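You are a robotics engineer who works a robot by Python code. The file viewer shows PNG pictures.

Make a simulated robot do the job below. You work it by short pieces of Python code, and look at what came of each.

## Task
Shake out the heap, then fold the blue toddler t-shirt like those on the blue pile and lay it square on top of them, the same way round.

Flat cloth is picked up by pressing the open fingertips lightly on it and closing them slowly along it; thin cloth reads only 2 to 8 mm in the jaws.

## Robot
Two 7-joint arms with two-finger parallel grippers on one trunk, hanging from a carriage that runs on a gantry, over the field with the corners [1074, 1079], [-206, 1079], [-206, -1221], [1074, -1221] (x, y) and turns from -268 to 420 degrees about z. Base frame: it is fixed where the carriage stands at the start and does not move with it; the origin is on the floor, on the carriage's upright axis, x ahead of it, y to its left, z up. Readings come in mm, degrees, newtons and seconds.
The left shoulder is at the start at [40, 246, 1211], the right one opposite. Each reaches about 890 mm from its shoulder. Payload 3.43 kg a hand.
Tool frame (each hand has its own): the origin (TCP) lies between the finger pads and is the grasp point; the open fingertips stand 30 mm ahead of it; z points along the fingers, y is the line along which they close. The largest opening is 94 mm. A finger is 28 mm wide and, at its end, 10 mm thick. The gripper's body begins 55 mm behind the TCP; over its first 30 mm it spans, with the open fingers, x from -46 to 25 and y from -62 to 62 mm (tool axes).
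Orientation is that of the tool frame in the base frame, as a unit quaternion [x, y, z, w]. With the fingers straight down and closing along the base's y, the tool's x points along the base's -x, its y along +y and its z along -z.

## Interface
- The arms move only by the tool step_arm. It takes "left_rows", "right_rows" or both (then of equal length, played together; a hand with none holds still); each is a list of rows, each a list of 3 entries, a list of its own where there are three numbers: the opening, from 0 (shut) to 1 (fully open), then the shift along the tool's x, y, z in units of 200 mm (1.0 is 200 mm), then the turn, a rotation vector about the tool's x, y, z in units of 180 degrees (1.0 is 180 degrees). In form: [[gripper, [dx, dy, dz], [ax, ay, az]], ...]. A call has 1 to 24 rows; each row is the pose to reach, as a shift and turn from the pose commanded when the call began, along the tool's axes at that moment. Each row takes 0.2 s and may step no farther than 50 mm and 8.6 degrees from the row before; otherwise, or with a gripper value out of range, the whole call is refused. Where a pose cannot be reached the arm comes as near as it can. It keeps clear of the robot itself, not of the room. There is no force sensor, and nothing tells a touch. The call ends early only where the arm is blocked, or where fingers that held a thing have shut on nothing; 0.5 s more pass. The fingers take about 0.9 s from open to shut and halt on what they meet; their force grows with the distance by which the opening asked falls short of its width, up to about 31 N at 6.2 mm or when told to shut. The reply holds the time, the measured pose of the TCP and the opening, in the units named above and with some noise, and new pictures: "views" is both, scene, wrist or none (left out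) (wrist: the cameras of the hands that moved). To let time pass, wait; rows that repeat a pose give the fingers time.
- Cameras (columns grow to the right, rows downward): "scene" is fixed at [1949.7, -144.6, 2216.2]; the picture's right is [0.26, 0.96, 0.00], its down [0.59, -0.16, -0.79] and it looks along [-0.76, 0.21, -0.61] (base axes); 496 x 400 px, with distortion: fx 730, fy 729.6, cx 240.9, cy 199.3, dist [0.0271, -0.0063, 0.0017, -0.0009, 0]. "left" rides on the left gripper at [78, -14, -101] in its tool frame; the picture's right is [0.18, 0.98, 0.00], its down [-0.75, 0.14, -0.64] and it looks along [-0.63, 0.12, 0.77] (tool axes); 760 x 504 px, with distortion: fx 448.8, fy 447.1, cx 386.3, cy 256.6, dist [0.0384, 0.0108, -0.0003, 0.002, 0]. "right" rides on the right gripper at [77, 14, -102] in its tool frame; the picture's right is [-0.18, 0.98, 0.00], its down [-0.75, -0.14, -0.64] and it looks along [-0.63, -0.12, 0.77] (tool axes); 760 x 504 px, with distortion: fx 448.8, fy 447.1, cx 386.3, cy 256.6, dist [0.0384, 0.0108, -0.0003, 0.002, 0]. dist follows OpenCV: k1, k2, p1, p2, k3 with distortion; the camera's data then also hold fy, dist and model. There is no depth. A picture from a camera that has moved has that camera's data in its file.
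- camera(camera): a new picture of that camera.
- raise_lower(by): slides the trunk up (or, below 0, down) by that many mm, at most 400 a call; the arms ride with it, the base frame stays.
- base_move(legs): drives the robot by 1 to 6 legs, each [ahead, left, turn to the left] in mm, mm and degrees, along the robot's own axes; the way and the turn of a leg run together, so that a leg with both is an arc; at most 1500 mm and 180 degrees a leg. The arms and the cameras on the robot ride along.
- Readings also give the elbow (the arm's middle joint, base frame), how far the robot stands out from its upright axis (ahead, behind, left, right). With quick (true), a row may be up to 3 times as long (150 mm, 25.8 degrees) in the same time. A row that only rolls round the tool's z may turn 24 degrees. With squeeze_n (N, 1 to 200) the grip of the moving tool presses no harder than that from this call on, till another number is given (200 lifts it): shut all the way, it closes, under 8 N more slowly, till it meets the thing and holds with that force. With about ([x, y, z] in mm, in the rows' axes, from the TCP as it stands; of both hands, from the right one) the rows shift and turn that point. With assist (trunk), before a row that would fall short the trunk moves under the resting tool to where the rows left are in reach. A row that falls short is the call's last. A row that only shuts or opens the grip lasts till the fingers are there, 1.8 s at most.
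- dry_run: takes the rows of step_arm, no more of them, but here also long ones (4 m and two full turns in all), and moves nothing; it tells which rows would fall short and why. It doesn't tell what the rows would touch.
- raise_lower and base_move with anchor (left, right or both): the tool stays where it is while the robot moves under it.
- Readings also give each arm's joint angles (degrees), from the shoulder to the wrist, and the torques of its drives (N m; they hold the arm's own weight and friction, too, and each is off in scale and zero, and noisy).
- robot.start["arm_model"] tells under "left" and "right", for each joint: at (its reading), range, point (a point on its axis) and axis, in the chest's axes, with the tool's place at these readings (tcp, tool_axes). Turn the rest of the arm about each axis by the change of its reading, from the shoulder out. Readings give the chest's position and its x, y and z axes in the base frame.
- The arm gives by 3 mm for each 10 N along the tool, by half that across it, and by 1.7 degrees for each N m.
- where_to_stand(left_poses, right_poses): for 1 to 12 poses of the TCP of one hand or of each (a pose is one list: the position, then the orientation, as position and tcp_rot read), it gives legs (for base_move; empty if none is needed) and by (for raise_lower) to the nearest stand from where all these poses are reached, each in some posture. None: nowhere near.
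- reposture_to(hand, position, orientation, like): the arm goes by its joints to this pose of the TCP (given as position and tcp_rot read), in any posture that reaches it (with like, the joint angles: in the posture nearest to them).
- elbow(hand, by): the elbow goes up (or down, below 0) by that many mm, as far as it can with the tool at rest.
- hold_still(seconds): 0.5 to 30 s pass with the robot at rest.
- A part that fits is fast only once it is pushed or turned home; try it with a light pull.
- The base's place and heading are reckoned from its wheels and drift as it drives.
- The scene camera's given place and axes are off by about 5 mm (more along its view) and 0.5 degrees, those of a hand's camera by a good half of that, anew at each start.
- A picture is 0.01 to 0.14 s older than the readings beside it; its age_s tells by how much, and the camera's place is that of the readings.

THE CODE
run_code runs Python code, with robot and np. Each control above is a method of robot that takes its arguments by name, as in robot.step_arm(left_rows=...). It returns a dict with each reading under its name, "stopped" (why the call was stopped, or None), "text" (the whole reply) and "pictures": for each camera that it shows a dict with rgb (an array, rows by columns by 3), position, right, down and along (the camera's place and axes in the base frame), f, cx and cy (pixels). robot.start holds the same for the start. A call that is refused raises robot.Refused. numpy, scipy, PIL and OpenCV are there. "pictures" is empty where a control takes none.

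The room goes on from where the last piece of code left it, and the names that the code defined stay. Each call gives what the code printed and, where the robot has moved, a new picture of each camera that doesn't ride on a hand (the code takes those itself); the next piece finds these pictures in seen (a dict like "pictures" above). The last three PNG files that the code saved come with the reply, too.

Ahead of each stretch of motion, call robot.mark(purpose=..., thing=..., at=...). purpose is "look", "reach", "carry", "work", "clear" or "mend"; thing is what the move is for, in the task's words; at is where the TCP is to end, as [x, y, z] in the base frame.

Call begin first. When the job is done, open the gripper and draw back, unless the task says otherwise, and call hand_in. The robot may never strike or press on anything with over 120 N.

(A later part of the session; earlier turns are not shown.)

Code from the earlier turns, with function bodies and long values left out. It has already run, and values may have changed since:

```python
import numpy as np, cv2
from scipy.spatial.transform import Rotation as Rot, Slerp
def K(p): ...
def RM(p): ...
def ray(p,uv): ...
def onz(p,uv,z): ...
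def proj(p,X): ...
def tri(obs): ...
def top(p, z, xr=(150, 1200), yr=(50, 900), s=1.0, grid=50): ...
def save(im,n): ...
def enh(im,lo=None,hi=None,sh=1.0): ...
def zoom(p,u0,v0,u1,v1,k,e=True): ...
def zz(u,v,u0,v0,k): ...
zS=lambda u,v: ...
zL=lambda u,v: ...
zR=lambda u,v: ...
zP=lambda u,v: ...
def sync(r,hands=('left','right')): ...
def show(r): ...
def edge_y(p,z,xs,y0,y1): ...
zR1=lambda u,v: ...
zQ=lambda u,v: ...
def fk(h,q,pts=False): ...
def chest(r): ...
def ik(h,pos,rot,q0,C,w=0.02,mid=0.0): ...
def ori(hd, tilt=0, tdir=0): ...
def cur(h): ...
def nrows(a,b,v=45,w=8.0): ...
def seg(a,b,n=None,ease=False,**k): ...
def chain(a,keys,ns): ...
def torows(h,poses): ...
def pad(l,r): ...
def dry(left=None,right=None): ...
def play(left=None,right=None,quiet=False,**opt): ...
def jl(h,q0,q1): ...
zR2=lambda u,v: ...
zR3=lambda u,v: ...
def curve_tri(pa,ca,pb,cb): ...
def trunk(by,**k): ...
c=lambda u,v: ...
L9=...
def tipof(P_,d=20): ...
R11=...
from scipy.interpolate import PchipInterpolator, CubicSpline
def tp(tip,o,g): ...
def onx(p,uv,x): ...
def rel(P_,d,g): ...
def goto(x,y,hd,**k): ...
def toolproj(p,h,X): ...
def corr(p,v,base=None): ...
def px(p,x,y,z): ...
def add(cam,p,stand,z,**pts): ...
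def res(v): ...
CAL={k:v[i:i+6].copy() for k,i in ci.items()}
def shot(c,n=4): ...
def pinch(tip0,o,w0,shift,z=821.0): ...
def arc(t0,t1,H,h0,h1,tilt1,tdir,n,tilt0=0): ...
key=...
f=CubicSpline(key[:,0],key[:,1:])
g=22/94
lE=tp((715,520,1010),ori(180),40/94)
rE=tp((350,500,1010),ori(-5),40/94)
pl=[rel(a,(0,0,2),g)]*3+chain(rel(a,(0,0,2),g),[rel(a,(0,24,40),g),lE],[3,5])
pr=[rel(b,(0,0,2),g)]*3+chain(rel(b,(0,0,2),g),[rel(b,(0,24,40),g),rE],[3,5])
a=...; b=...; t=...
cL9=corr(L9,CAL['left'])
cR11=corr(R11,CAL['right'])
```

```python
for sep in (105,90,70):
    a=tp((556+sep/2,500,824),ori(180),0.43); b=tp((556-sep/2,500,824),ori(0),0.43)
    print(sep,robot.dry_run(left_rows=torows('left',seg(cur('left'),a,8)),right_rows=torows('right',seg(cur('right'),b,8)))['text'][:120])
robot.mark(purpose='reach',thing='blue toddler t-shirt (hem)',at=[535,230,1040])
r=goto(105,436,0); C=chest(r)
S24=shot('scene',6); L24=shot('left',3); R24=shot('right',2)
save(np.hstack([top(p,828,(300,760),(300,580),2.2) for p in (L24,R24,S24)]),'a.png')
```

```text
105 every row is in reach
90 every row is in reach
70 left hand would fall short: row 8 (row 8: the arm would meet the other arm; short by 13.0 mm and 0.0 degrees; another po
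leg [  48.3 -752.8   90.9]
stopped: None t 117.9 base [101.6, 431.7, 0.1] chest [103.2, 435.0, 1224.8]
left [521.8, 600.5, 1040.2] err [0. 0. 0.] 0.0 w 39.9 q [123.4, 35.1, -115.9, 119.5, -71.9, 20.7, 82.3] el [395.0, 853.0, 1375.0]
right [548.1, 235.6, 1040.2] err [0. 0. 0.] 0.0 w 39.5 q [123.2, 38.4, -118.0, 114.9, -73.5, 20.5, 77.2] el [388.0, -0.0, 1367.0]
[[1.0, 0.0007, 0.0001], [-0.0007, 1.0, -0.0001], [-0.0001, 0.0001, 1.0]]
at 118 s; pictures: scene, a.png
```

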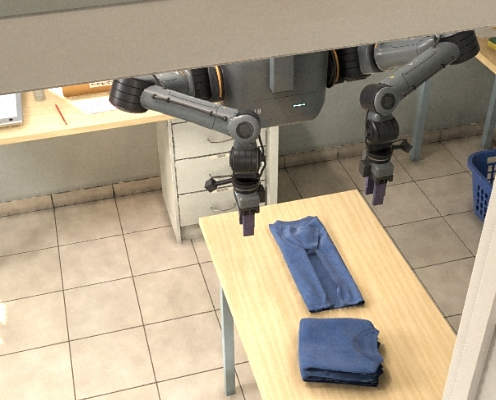

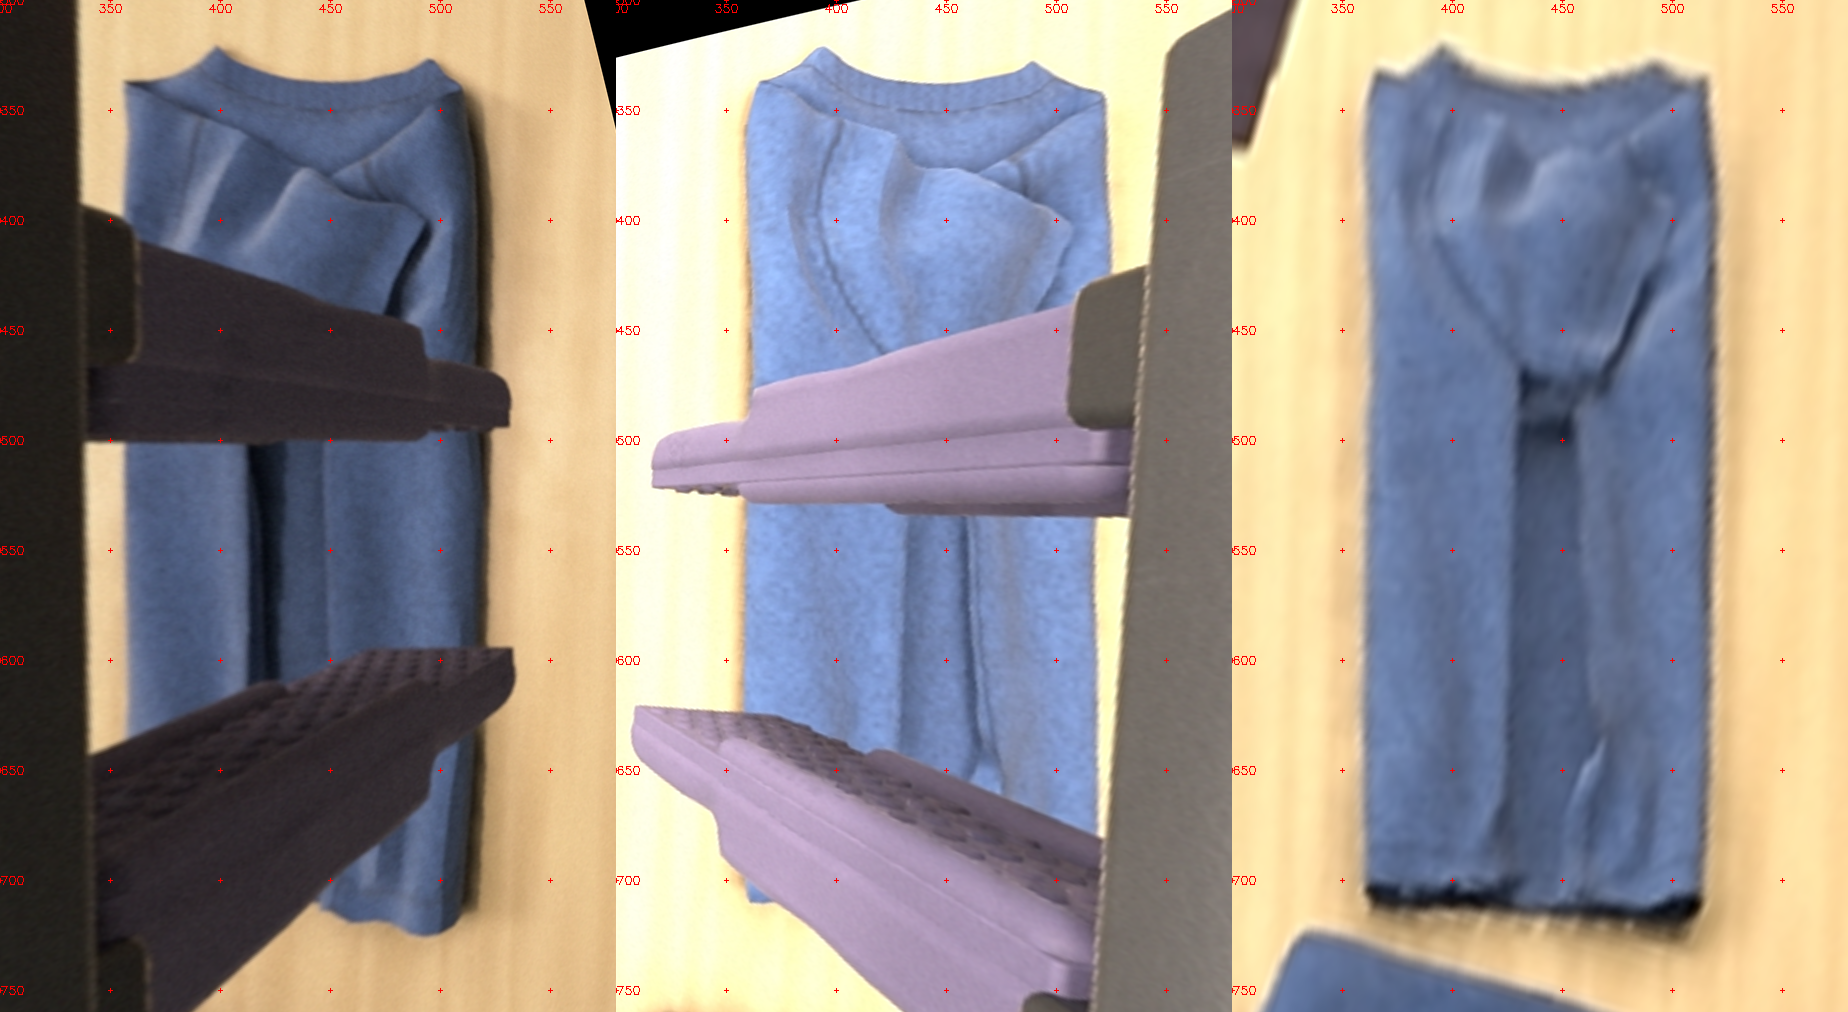

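```python
def ori2(hd,fw,out_,side):
    # fw: fingertips lean towards the robot's back (heading H+180); out_: hand leans outward; side +1 left, -1 right
    return Rot.from_euler('z',hd,degrees=True)*Rot.from_rotvec([0,np.radians(fw),0])*Rot.from_rotvec([-side*np.radians(out_),0,0])*ori(-90*side)
print(ori2(0,10,3,1).as_matrix()[:,2].round(3).tolist(),ori2(0,10,3,-1).as_matrix()[:,2].round(3).tolist())
oL=ori2(-2,4,3,1); oR=ori2(-2,4,3,-1)
lP=tp((711,495,885),oL,40/94); rP=tp((705,376,885),oR,40/94)
pl=seg(cur('left'),lP,9,ease=True); pr=seg(cur('right'),rP,9,ease=True)
t=dry(pl+[tp((711,495,821),oL,40/94)],pr+[tp((705,376,821),oR,40/94)])
if 'every row' in t:
    robot.mark(purpose='reach',thing='blue toddler t-shirt (hem)',at=rP[0].round().tolist())
    play(pl,pr)
    L25=shot('left',3); R25=shot('right',2); save(np.vstack([L25['rgb'][:340],R25['rgb'][:340]]),'b.png')
    save(np.hstack([top(p,828,(620,780),(320,560),3.5) for p in (L25,R25)]),'a.png')
```

```text
[-0.173, -0.052, -0.983] [-0.173, 0.052, -0.983]
every row is in reach
stopped: None t 120.8 base [101.6, 431.4, 0.2] chest [103.1, 434.7, 1225.1]
left [713.2, 496.3, 915.2] err [ 0.1 -0.2  0.3] 0.2 w 39.9 q [95.8, -0.5, -118.8, 47.1, -72.3, 28.7, 48.0] el [481.0, 651.0, 1244.0]
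right [706.5, 375.0, 914.9] err [-0.5  0.6  0. ] 0.4 w 39.5 q [99.6, 0.6, -125.1, 55.1, -65.0, 32.0, 60.0] el [481.0, 211.0, 1264.0]
at 121 s; pictures: scene, b.png, a.png
```

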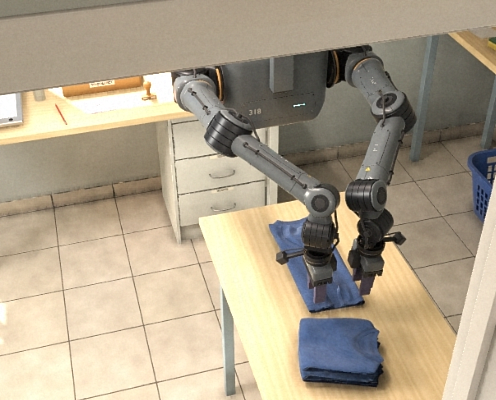

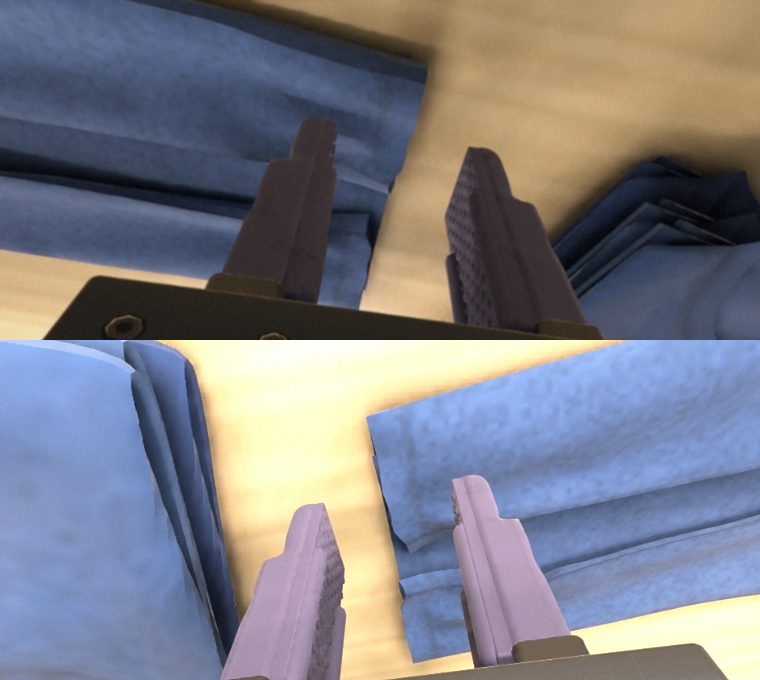

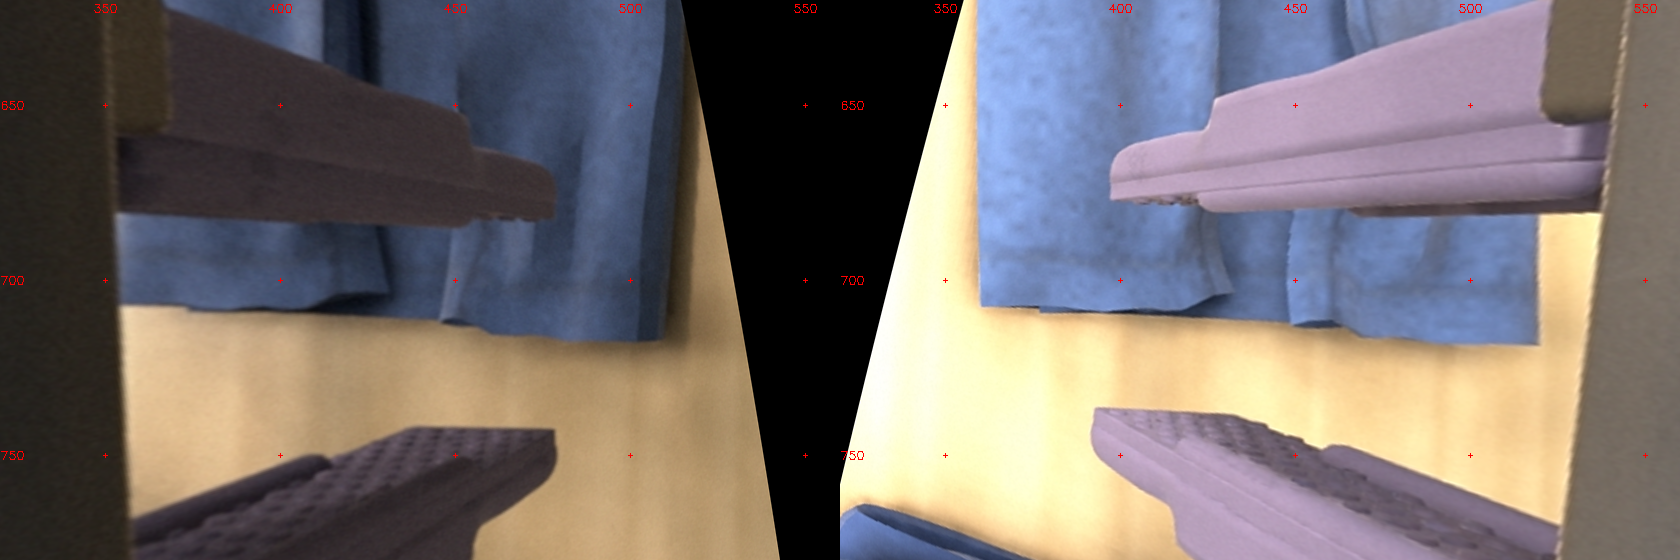

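```python
oL=ori2(-3.5,4,3,1); oR=ori2(-3.5,4,3,-1)
pl=chain(cur('left'),[tp((712.5,496,834),oL,40/94),tp((712.5,496,822),oL,40/94)],[2,2])
pr=chain(cur('right'),[tp((703.5,377,834),oR,40/94),tp((703.5,377,822),oR,40/94)],[2,2])
robot.mark(purpose='reach',thing='blue toddler t-shirt (hem)',at=pr[-1][0].round().tolist())
play(pl,pr)
r=play(pinch((712.5,496),oL,40,(-14,1),821.5),pinch((703.5,377),oR,40,(-14,1),821.5))
L26=shot('left',3); R26=shot('right',2); save(np.hstack([zoom(L26,280,40,520,260,4),zoom(R26,280,40,520,260,4)]),'a.png')
```

```text
stopped: None t 122.0 base [101.6, 431.4, 0.2] chest [103.3, 434.8, 1225.6]
left [715.0, 497.3, 853.0] err [ 0.3 -0.1  1.1] 0.3 w 39.9 q [89.8, -3.6, -124.7, 41.4, -65.7, 30.2, 47.3] el [479.0, 634.0, 1207.0]
right [706.2, 375.4, 852.9] err [0.7 0.1 1. ] 0.4 w 39.5 q [93.4, -1.8, -129.6, 50.3, -58.9, 31.9, 62.1] el [482.0, 224.0, 1226.0]
stopped: None t 123.9 base [101.6, 431.4, 0.2] chest [103.8, 434.7, 1225.5]
left [702.5, 498.3, 853.7] err [ 1.8 -0.1  2.3] 0.2 w 3.8 q [90.7, -0.1, -121.5, 48.7, -66.0, 25.8, 49.4] el [482.0, 654.0, 1213.0]
right [693.1, 376.2, 853.5] err [ 1.6 -0.1  2.1] 0.3 w 4.2 q [94.2, 1.2, -126.8, 56.7, -58.9, 27.9, 64.5] el [483.0, 207.0, 1232.0]
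at 124 s; pictures: scene, a.png
```

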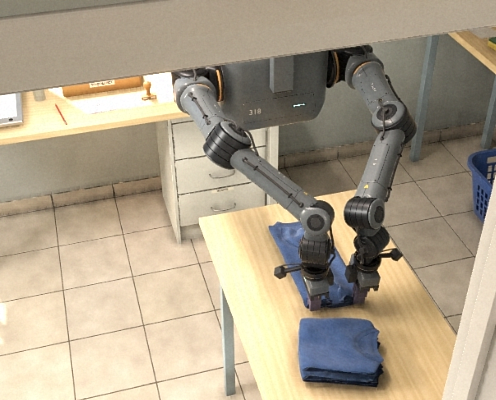

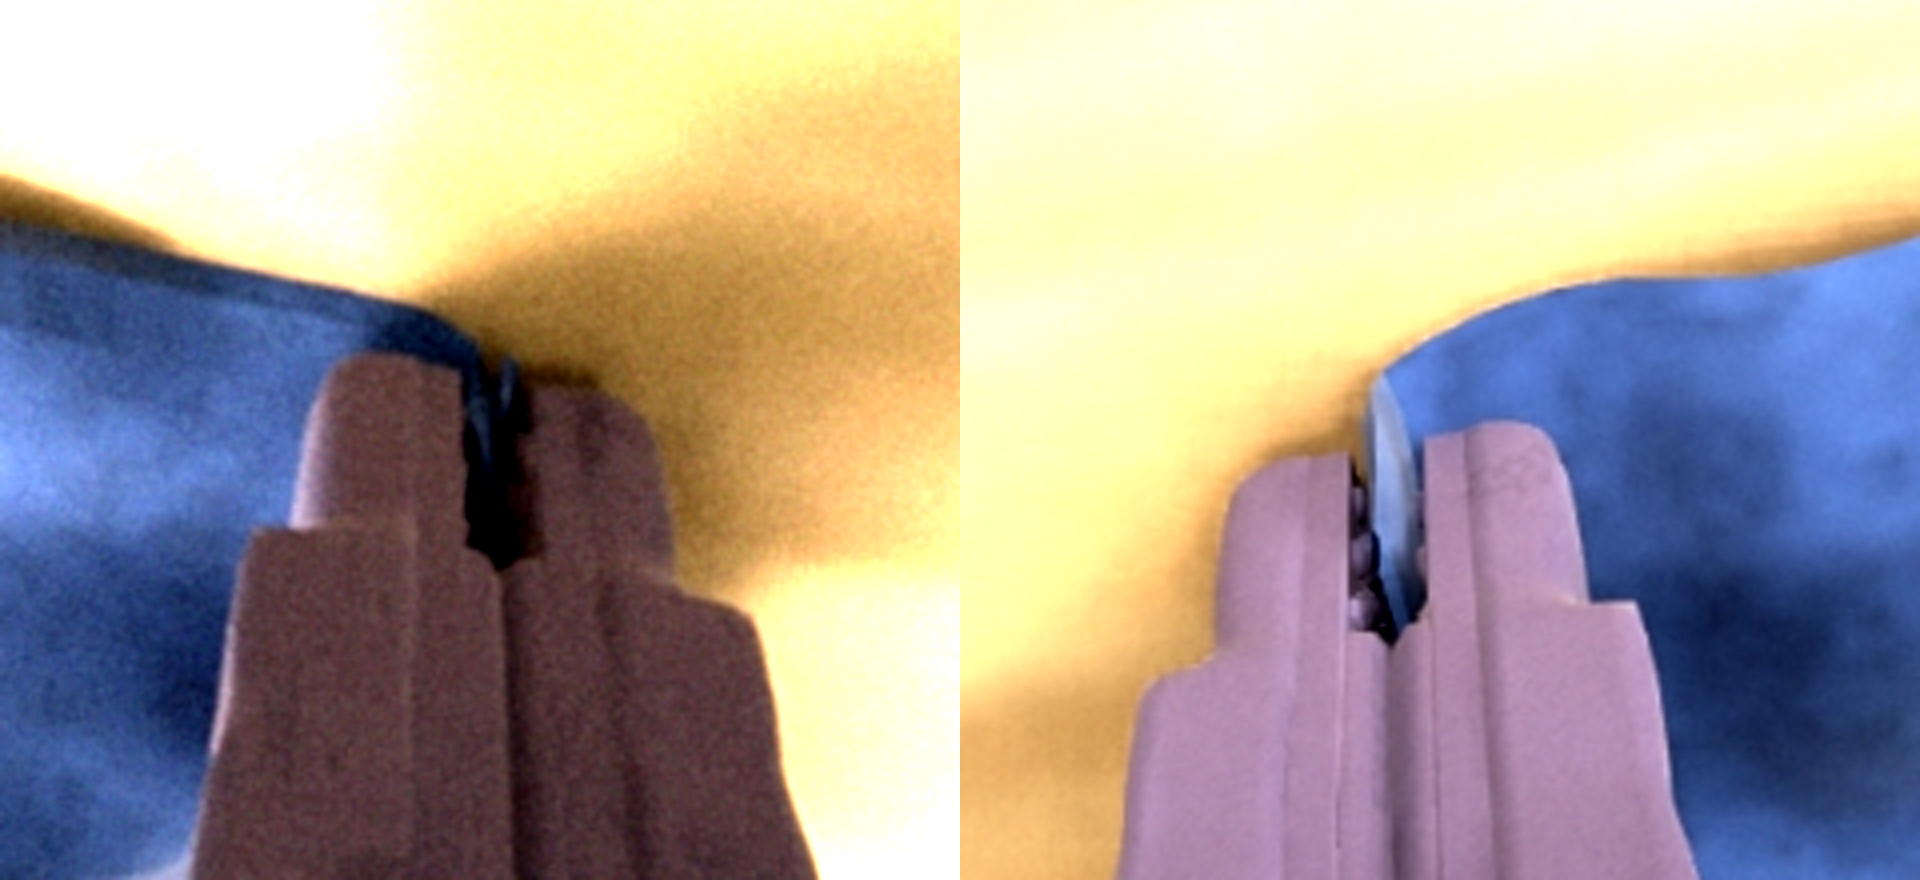

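```python
def arc2(t0,t1,H,fw0,fw1,hd0,hd1,side,n):
    out=[]; t0=np.array(t0,float); t1=np.array(t1,float)
    for i in range(1,n+1):
        u=i/n; th=np.pi*(0.6*u+0.4*(1-np.cos(np.pi*u))/2); s_=(1-np.cos(th))/2; s_=0.75*s_+0.25*th/np.pi
        p=t0*(1-s_)+t1*s_+np.array([0,0,H*np.sin(th)])
        out.append(tp(p,ori2(hd0+(hd1-hd0)*s_,fw0+(fw1-fw0)*s_,3,side),0.0))
    return out
pl=arc2((699,497,824),(359,499,847),130,4,-14,-3.5,-1,1,18)
pr=arc2((690,378,824),(355,380,847),130,4,-14,-3.5,-1,-1,18)
t=dry(pl,pr)
if 'every row' in t:
    robot.mark(purpose='work',thing='blue toddler t-shirt (fold in half)',at=pr[-1][0].round().tolist())
    play(pl,pr)
    S27=shot('scene',8); L27=shot('left',3); R27=shot('right',2); save(np.vstack([L27['rgb'][:340],R27['rgb'][:340]]),'b.png')
    save(np.hstack([top(p,830,(280,580),(320,560),2.6) for p in (L27,R27,S27)]),'a.png'); save(zoom(S27,255,190,365,285,11),'c.png')
```

```text
every row is in reach
stopped: None t 128.8 base [101.6, 431.4, 0.2] chest [103.3, 434.8, 1224.9]
left [351.7, 500.5, 875.9] err [-0.1 -0.2 -0.2] 0.2 w 3.8 q [96.4, 6.5, -117.7, 140.6, -74.2, -28.7, 130.4] el [482.0, 692.0, 1249.0]
right [348.1, 378.8, 877.1] err [0.4 0.2 1. ] 0.5 w 3.8 q [116.6, -10.1, -130.2, 140.7, -48.9, -23.7, 138.2] el [447.0, 272.0, 1355.0]
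at 129 s; pictures: scene, b.png, a.png, c.png
```

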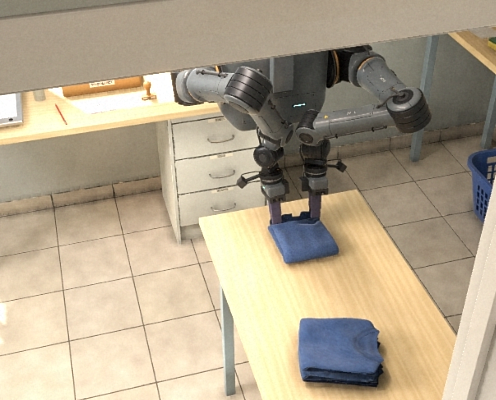

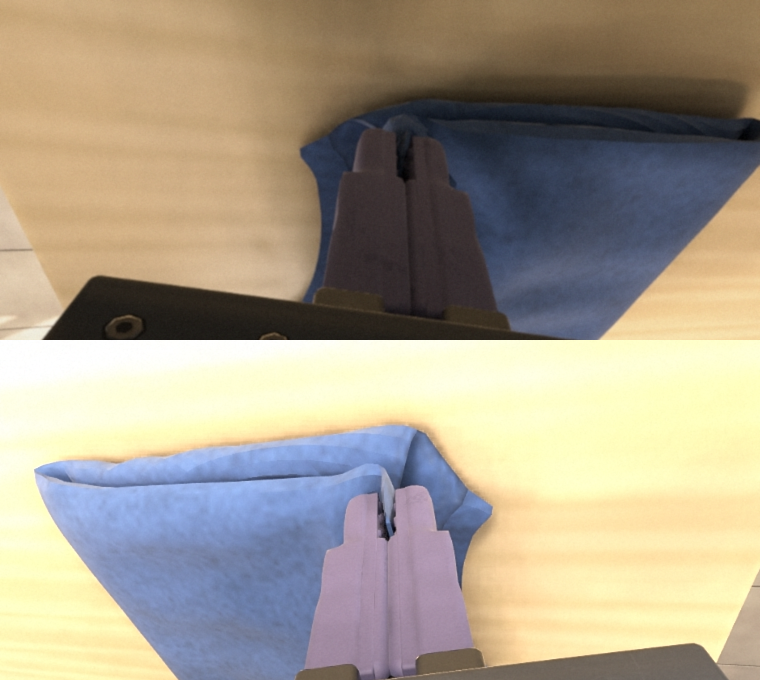

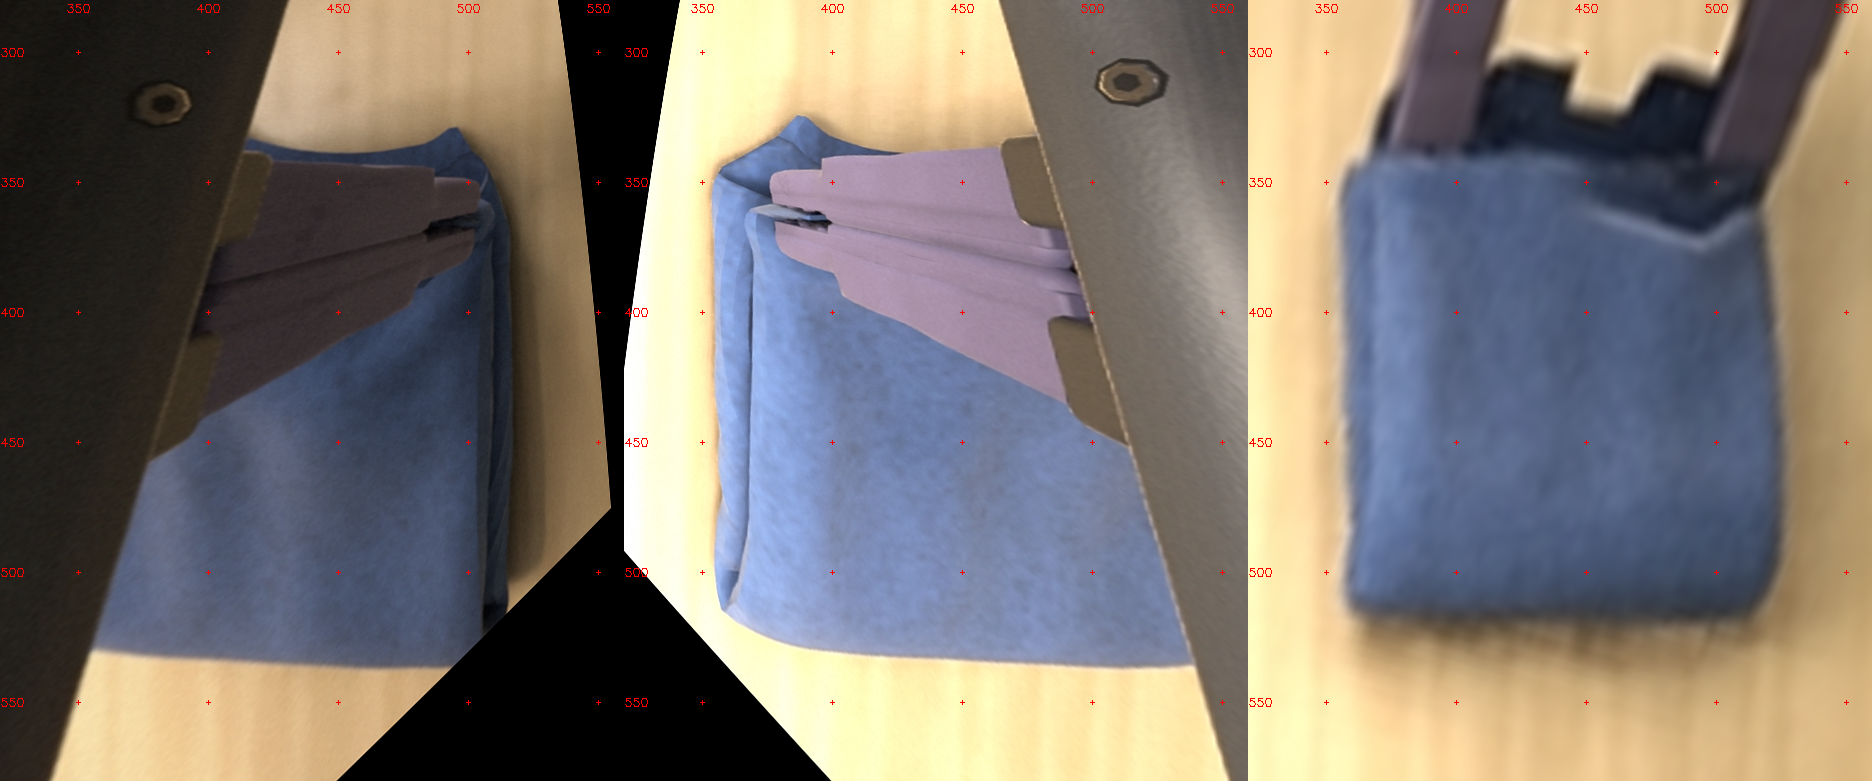

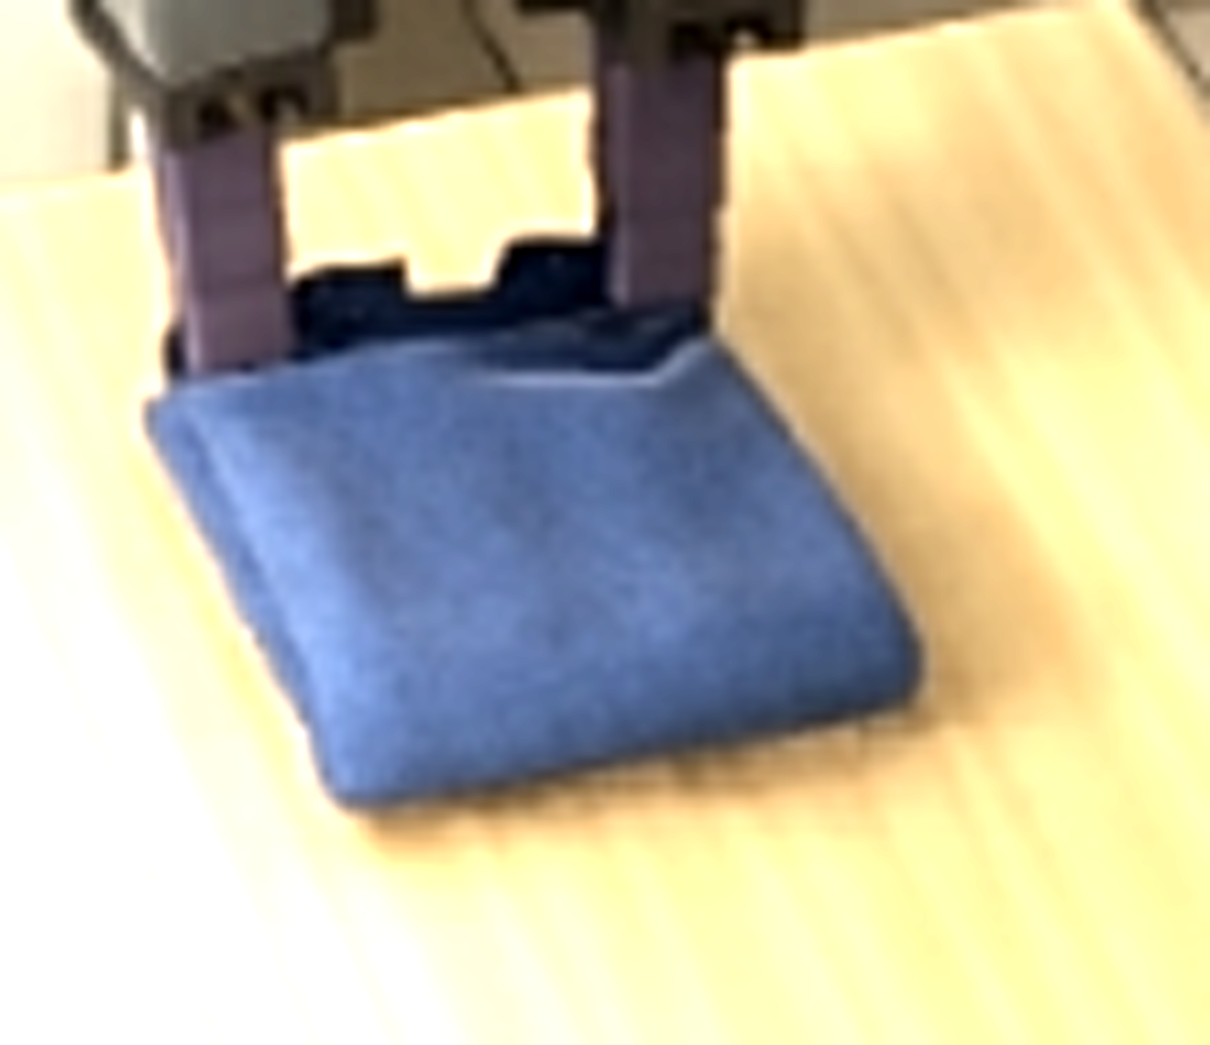

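```python
L27=shot('left',10)
def gam(im,k=2.2): 
    f=im.astype(np.float32)/255; return np.clip((f*k)**0.9*255,0,255).astype(np.uint8)
save(gam(zoom(L27,280,80,620,320,5,False)),'a.png'); save(zoom(R27,20,60,520,330,3),'b.png')
print(tri([(R27,(35,130)),(S27,zz(345,805,255,190,11))]))
```

```text
(array([514.2, 359. , 830.3]), [np.float64(1.3654548196162115), np.float64(1.3654548196161376)])
at 129 s; pictures: a.png, b.png
```

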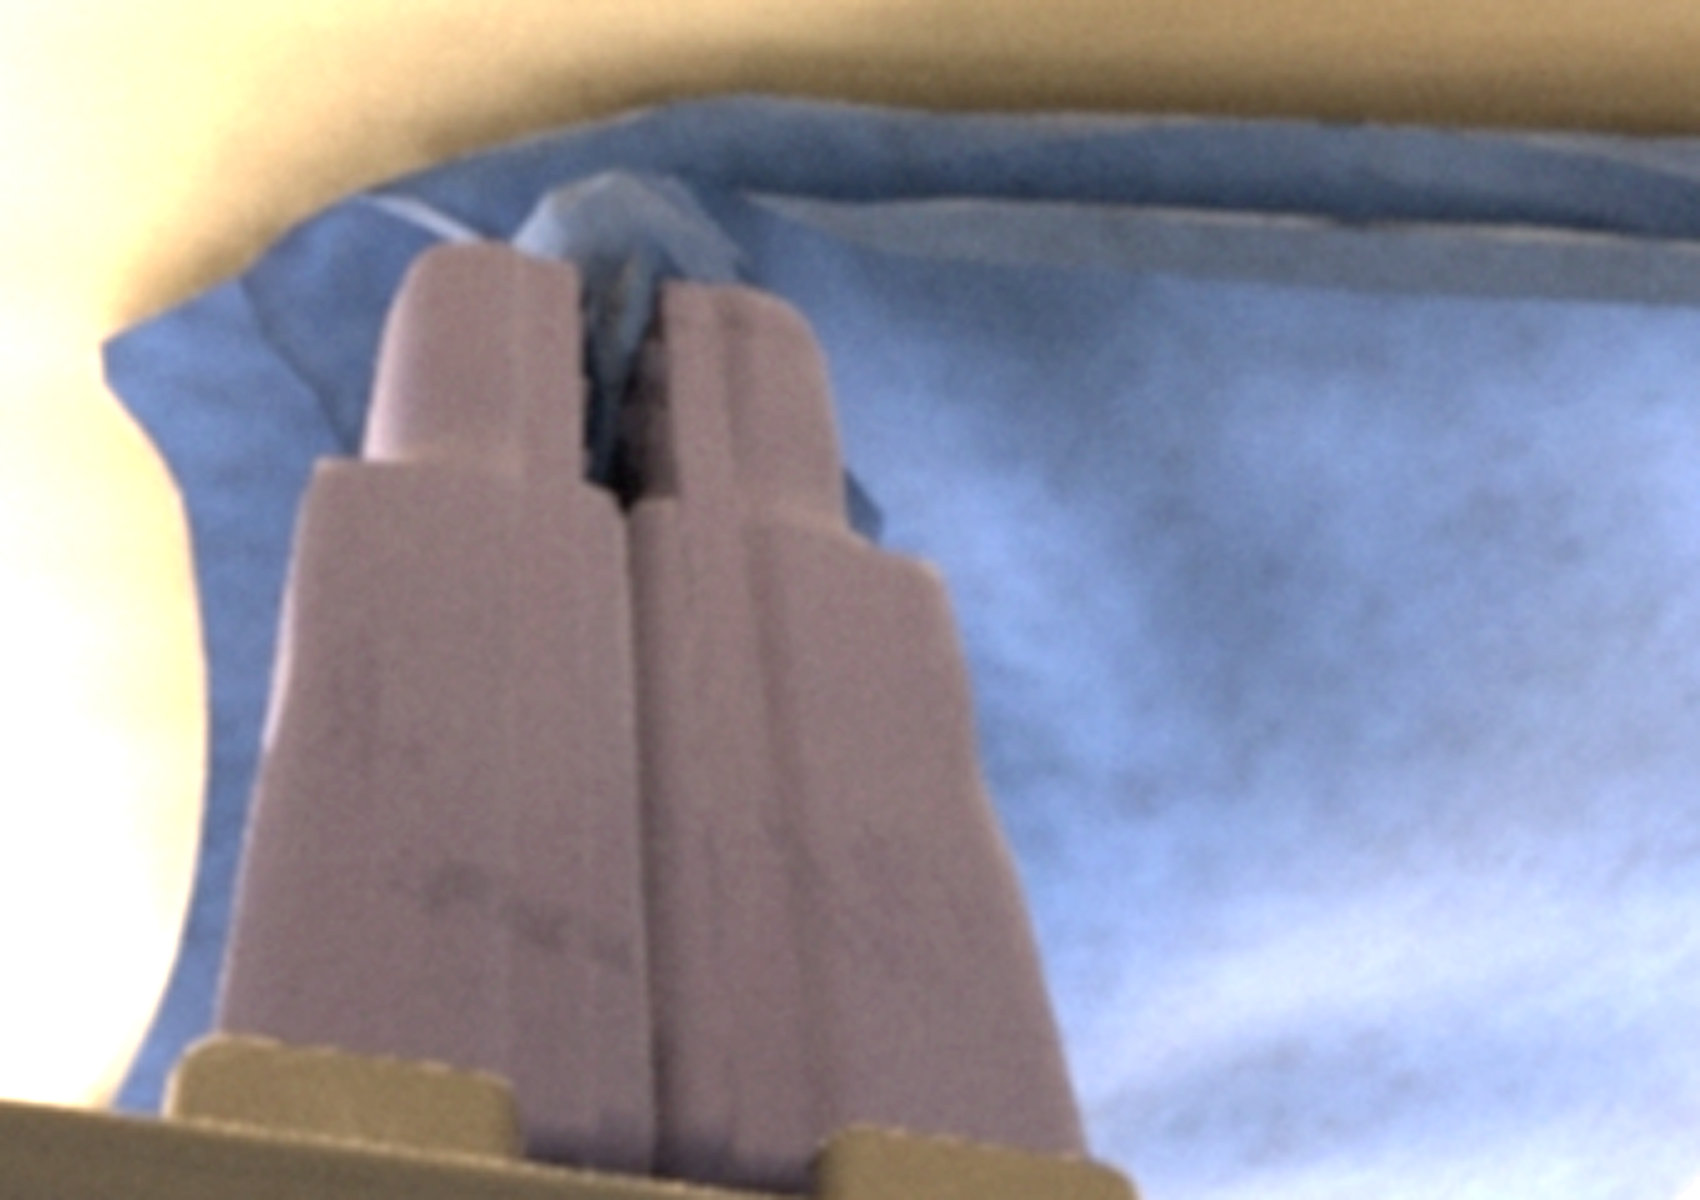

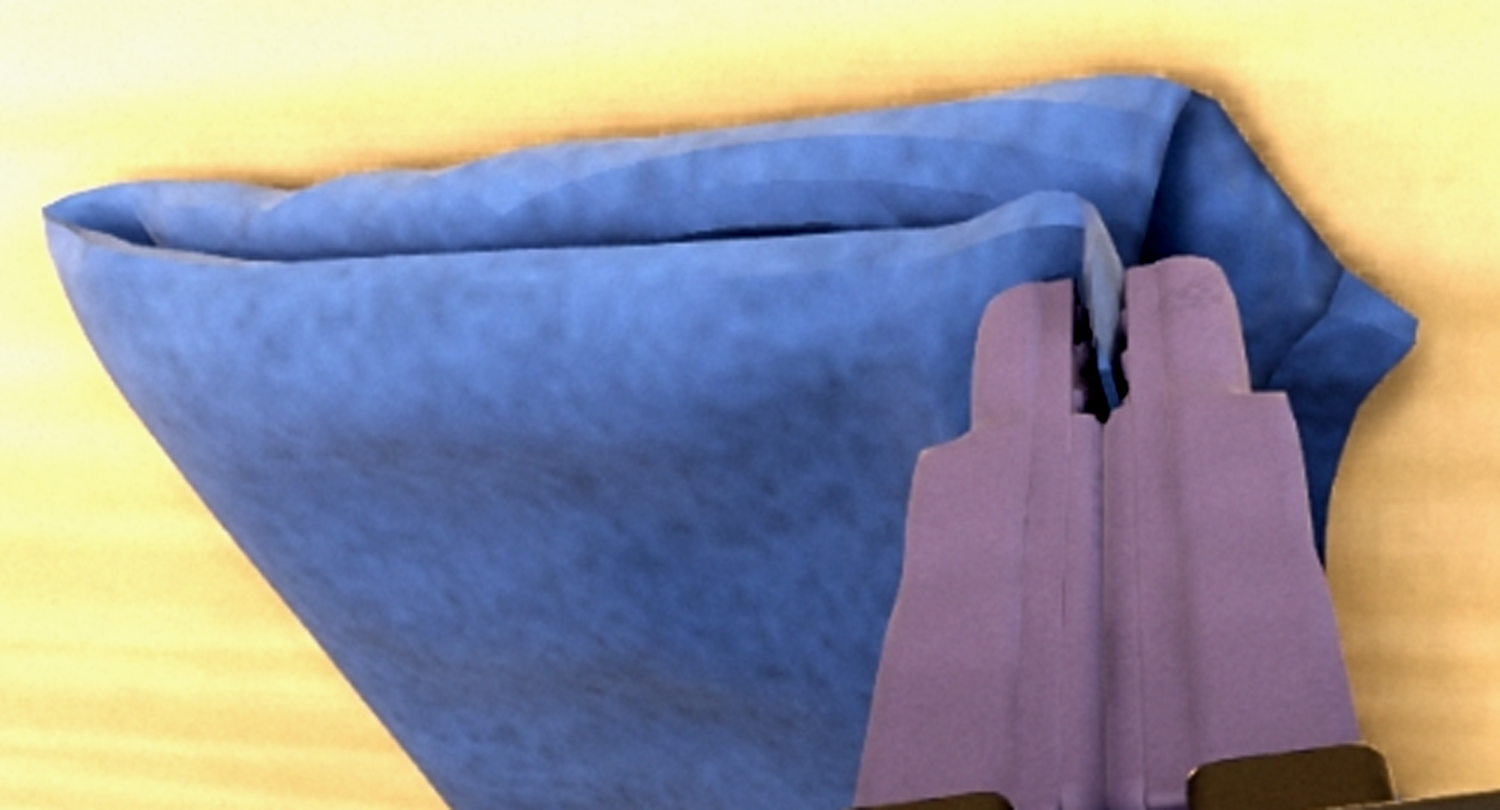

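```python
oL=ori2(-1,-10,3,1); oR=ori2(-1,-10,3,-1)
a=tp((358,499,838),oL,0.0); b=tp((356,378,838),oR,0.0)
oL=ori2(-1,-3,3,1); oR=ori2(-1,-3,3,-1); g=56/94
pl=seg(cur('left'),a,2)+[rel(a,(0,0,1),0.2),rel(a,(-2,0,4),0.3)]+seg(rel(a,(-2,0,4),0.3),tp((343,498,856),oL,g),4)
pr=seg(cur('right'),b,2)+[rel(b,(0,0,1),0.2),rel(b,(-2,0,4),0.3)]+seg(rel(b,(-2,0,4),0.3),tp((343,374,856),oR,g),4)
t=dry(pl,pr)
if 'every row' in t:
    robot.mark(purpose='reach',thing='blue toddler t-shirt (folded, corners at the collar end)',at=pr[-1][0].round().tolist())
    play(pl,pr)
    S28=shot('scene',8); L28=shot('left',6); R28=shot('right',2)
    save(np.vstack([gam(zoom(L28,200,40,760,300,3,False),1.8),zoom(R28,0,40,560,300,3)]),'b.png')
    save(np.hstack([top(p,830,(280,580),(320,560),2.6) for p in (L28,R28,S28)]),'a.png'); save(zoom(S28,255,190,365,285,11),'c.png')
```

```text
every row is in reach
stopped: None t 130.9 base [101.6, 431.4, 0.2] chest [103.2, 434.9, 1224.7]
left [341.5, 499.9, 885.7] err [ 0.   0.3 -0.2] 0.3 w 56.3 q [99.9, 12.6, -116.5, 139.4, -65.2, -15.7, 120.6] el [477.0, 728.0, 1269.0]
right [341.4, 372.9, 886.9] err [-0.   0.4  1. ] 0.4 w 56.3 q [114.7, 2.5, -128.3, 139.8, -46.4, -12.8, 125.8] el [460.0, 199.0, 1349.0]
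at 131 s; pictures: scene, b.png, a.png, c.png
```

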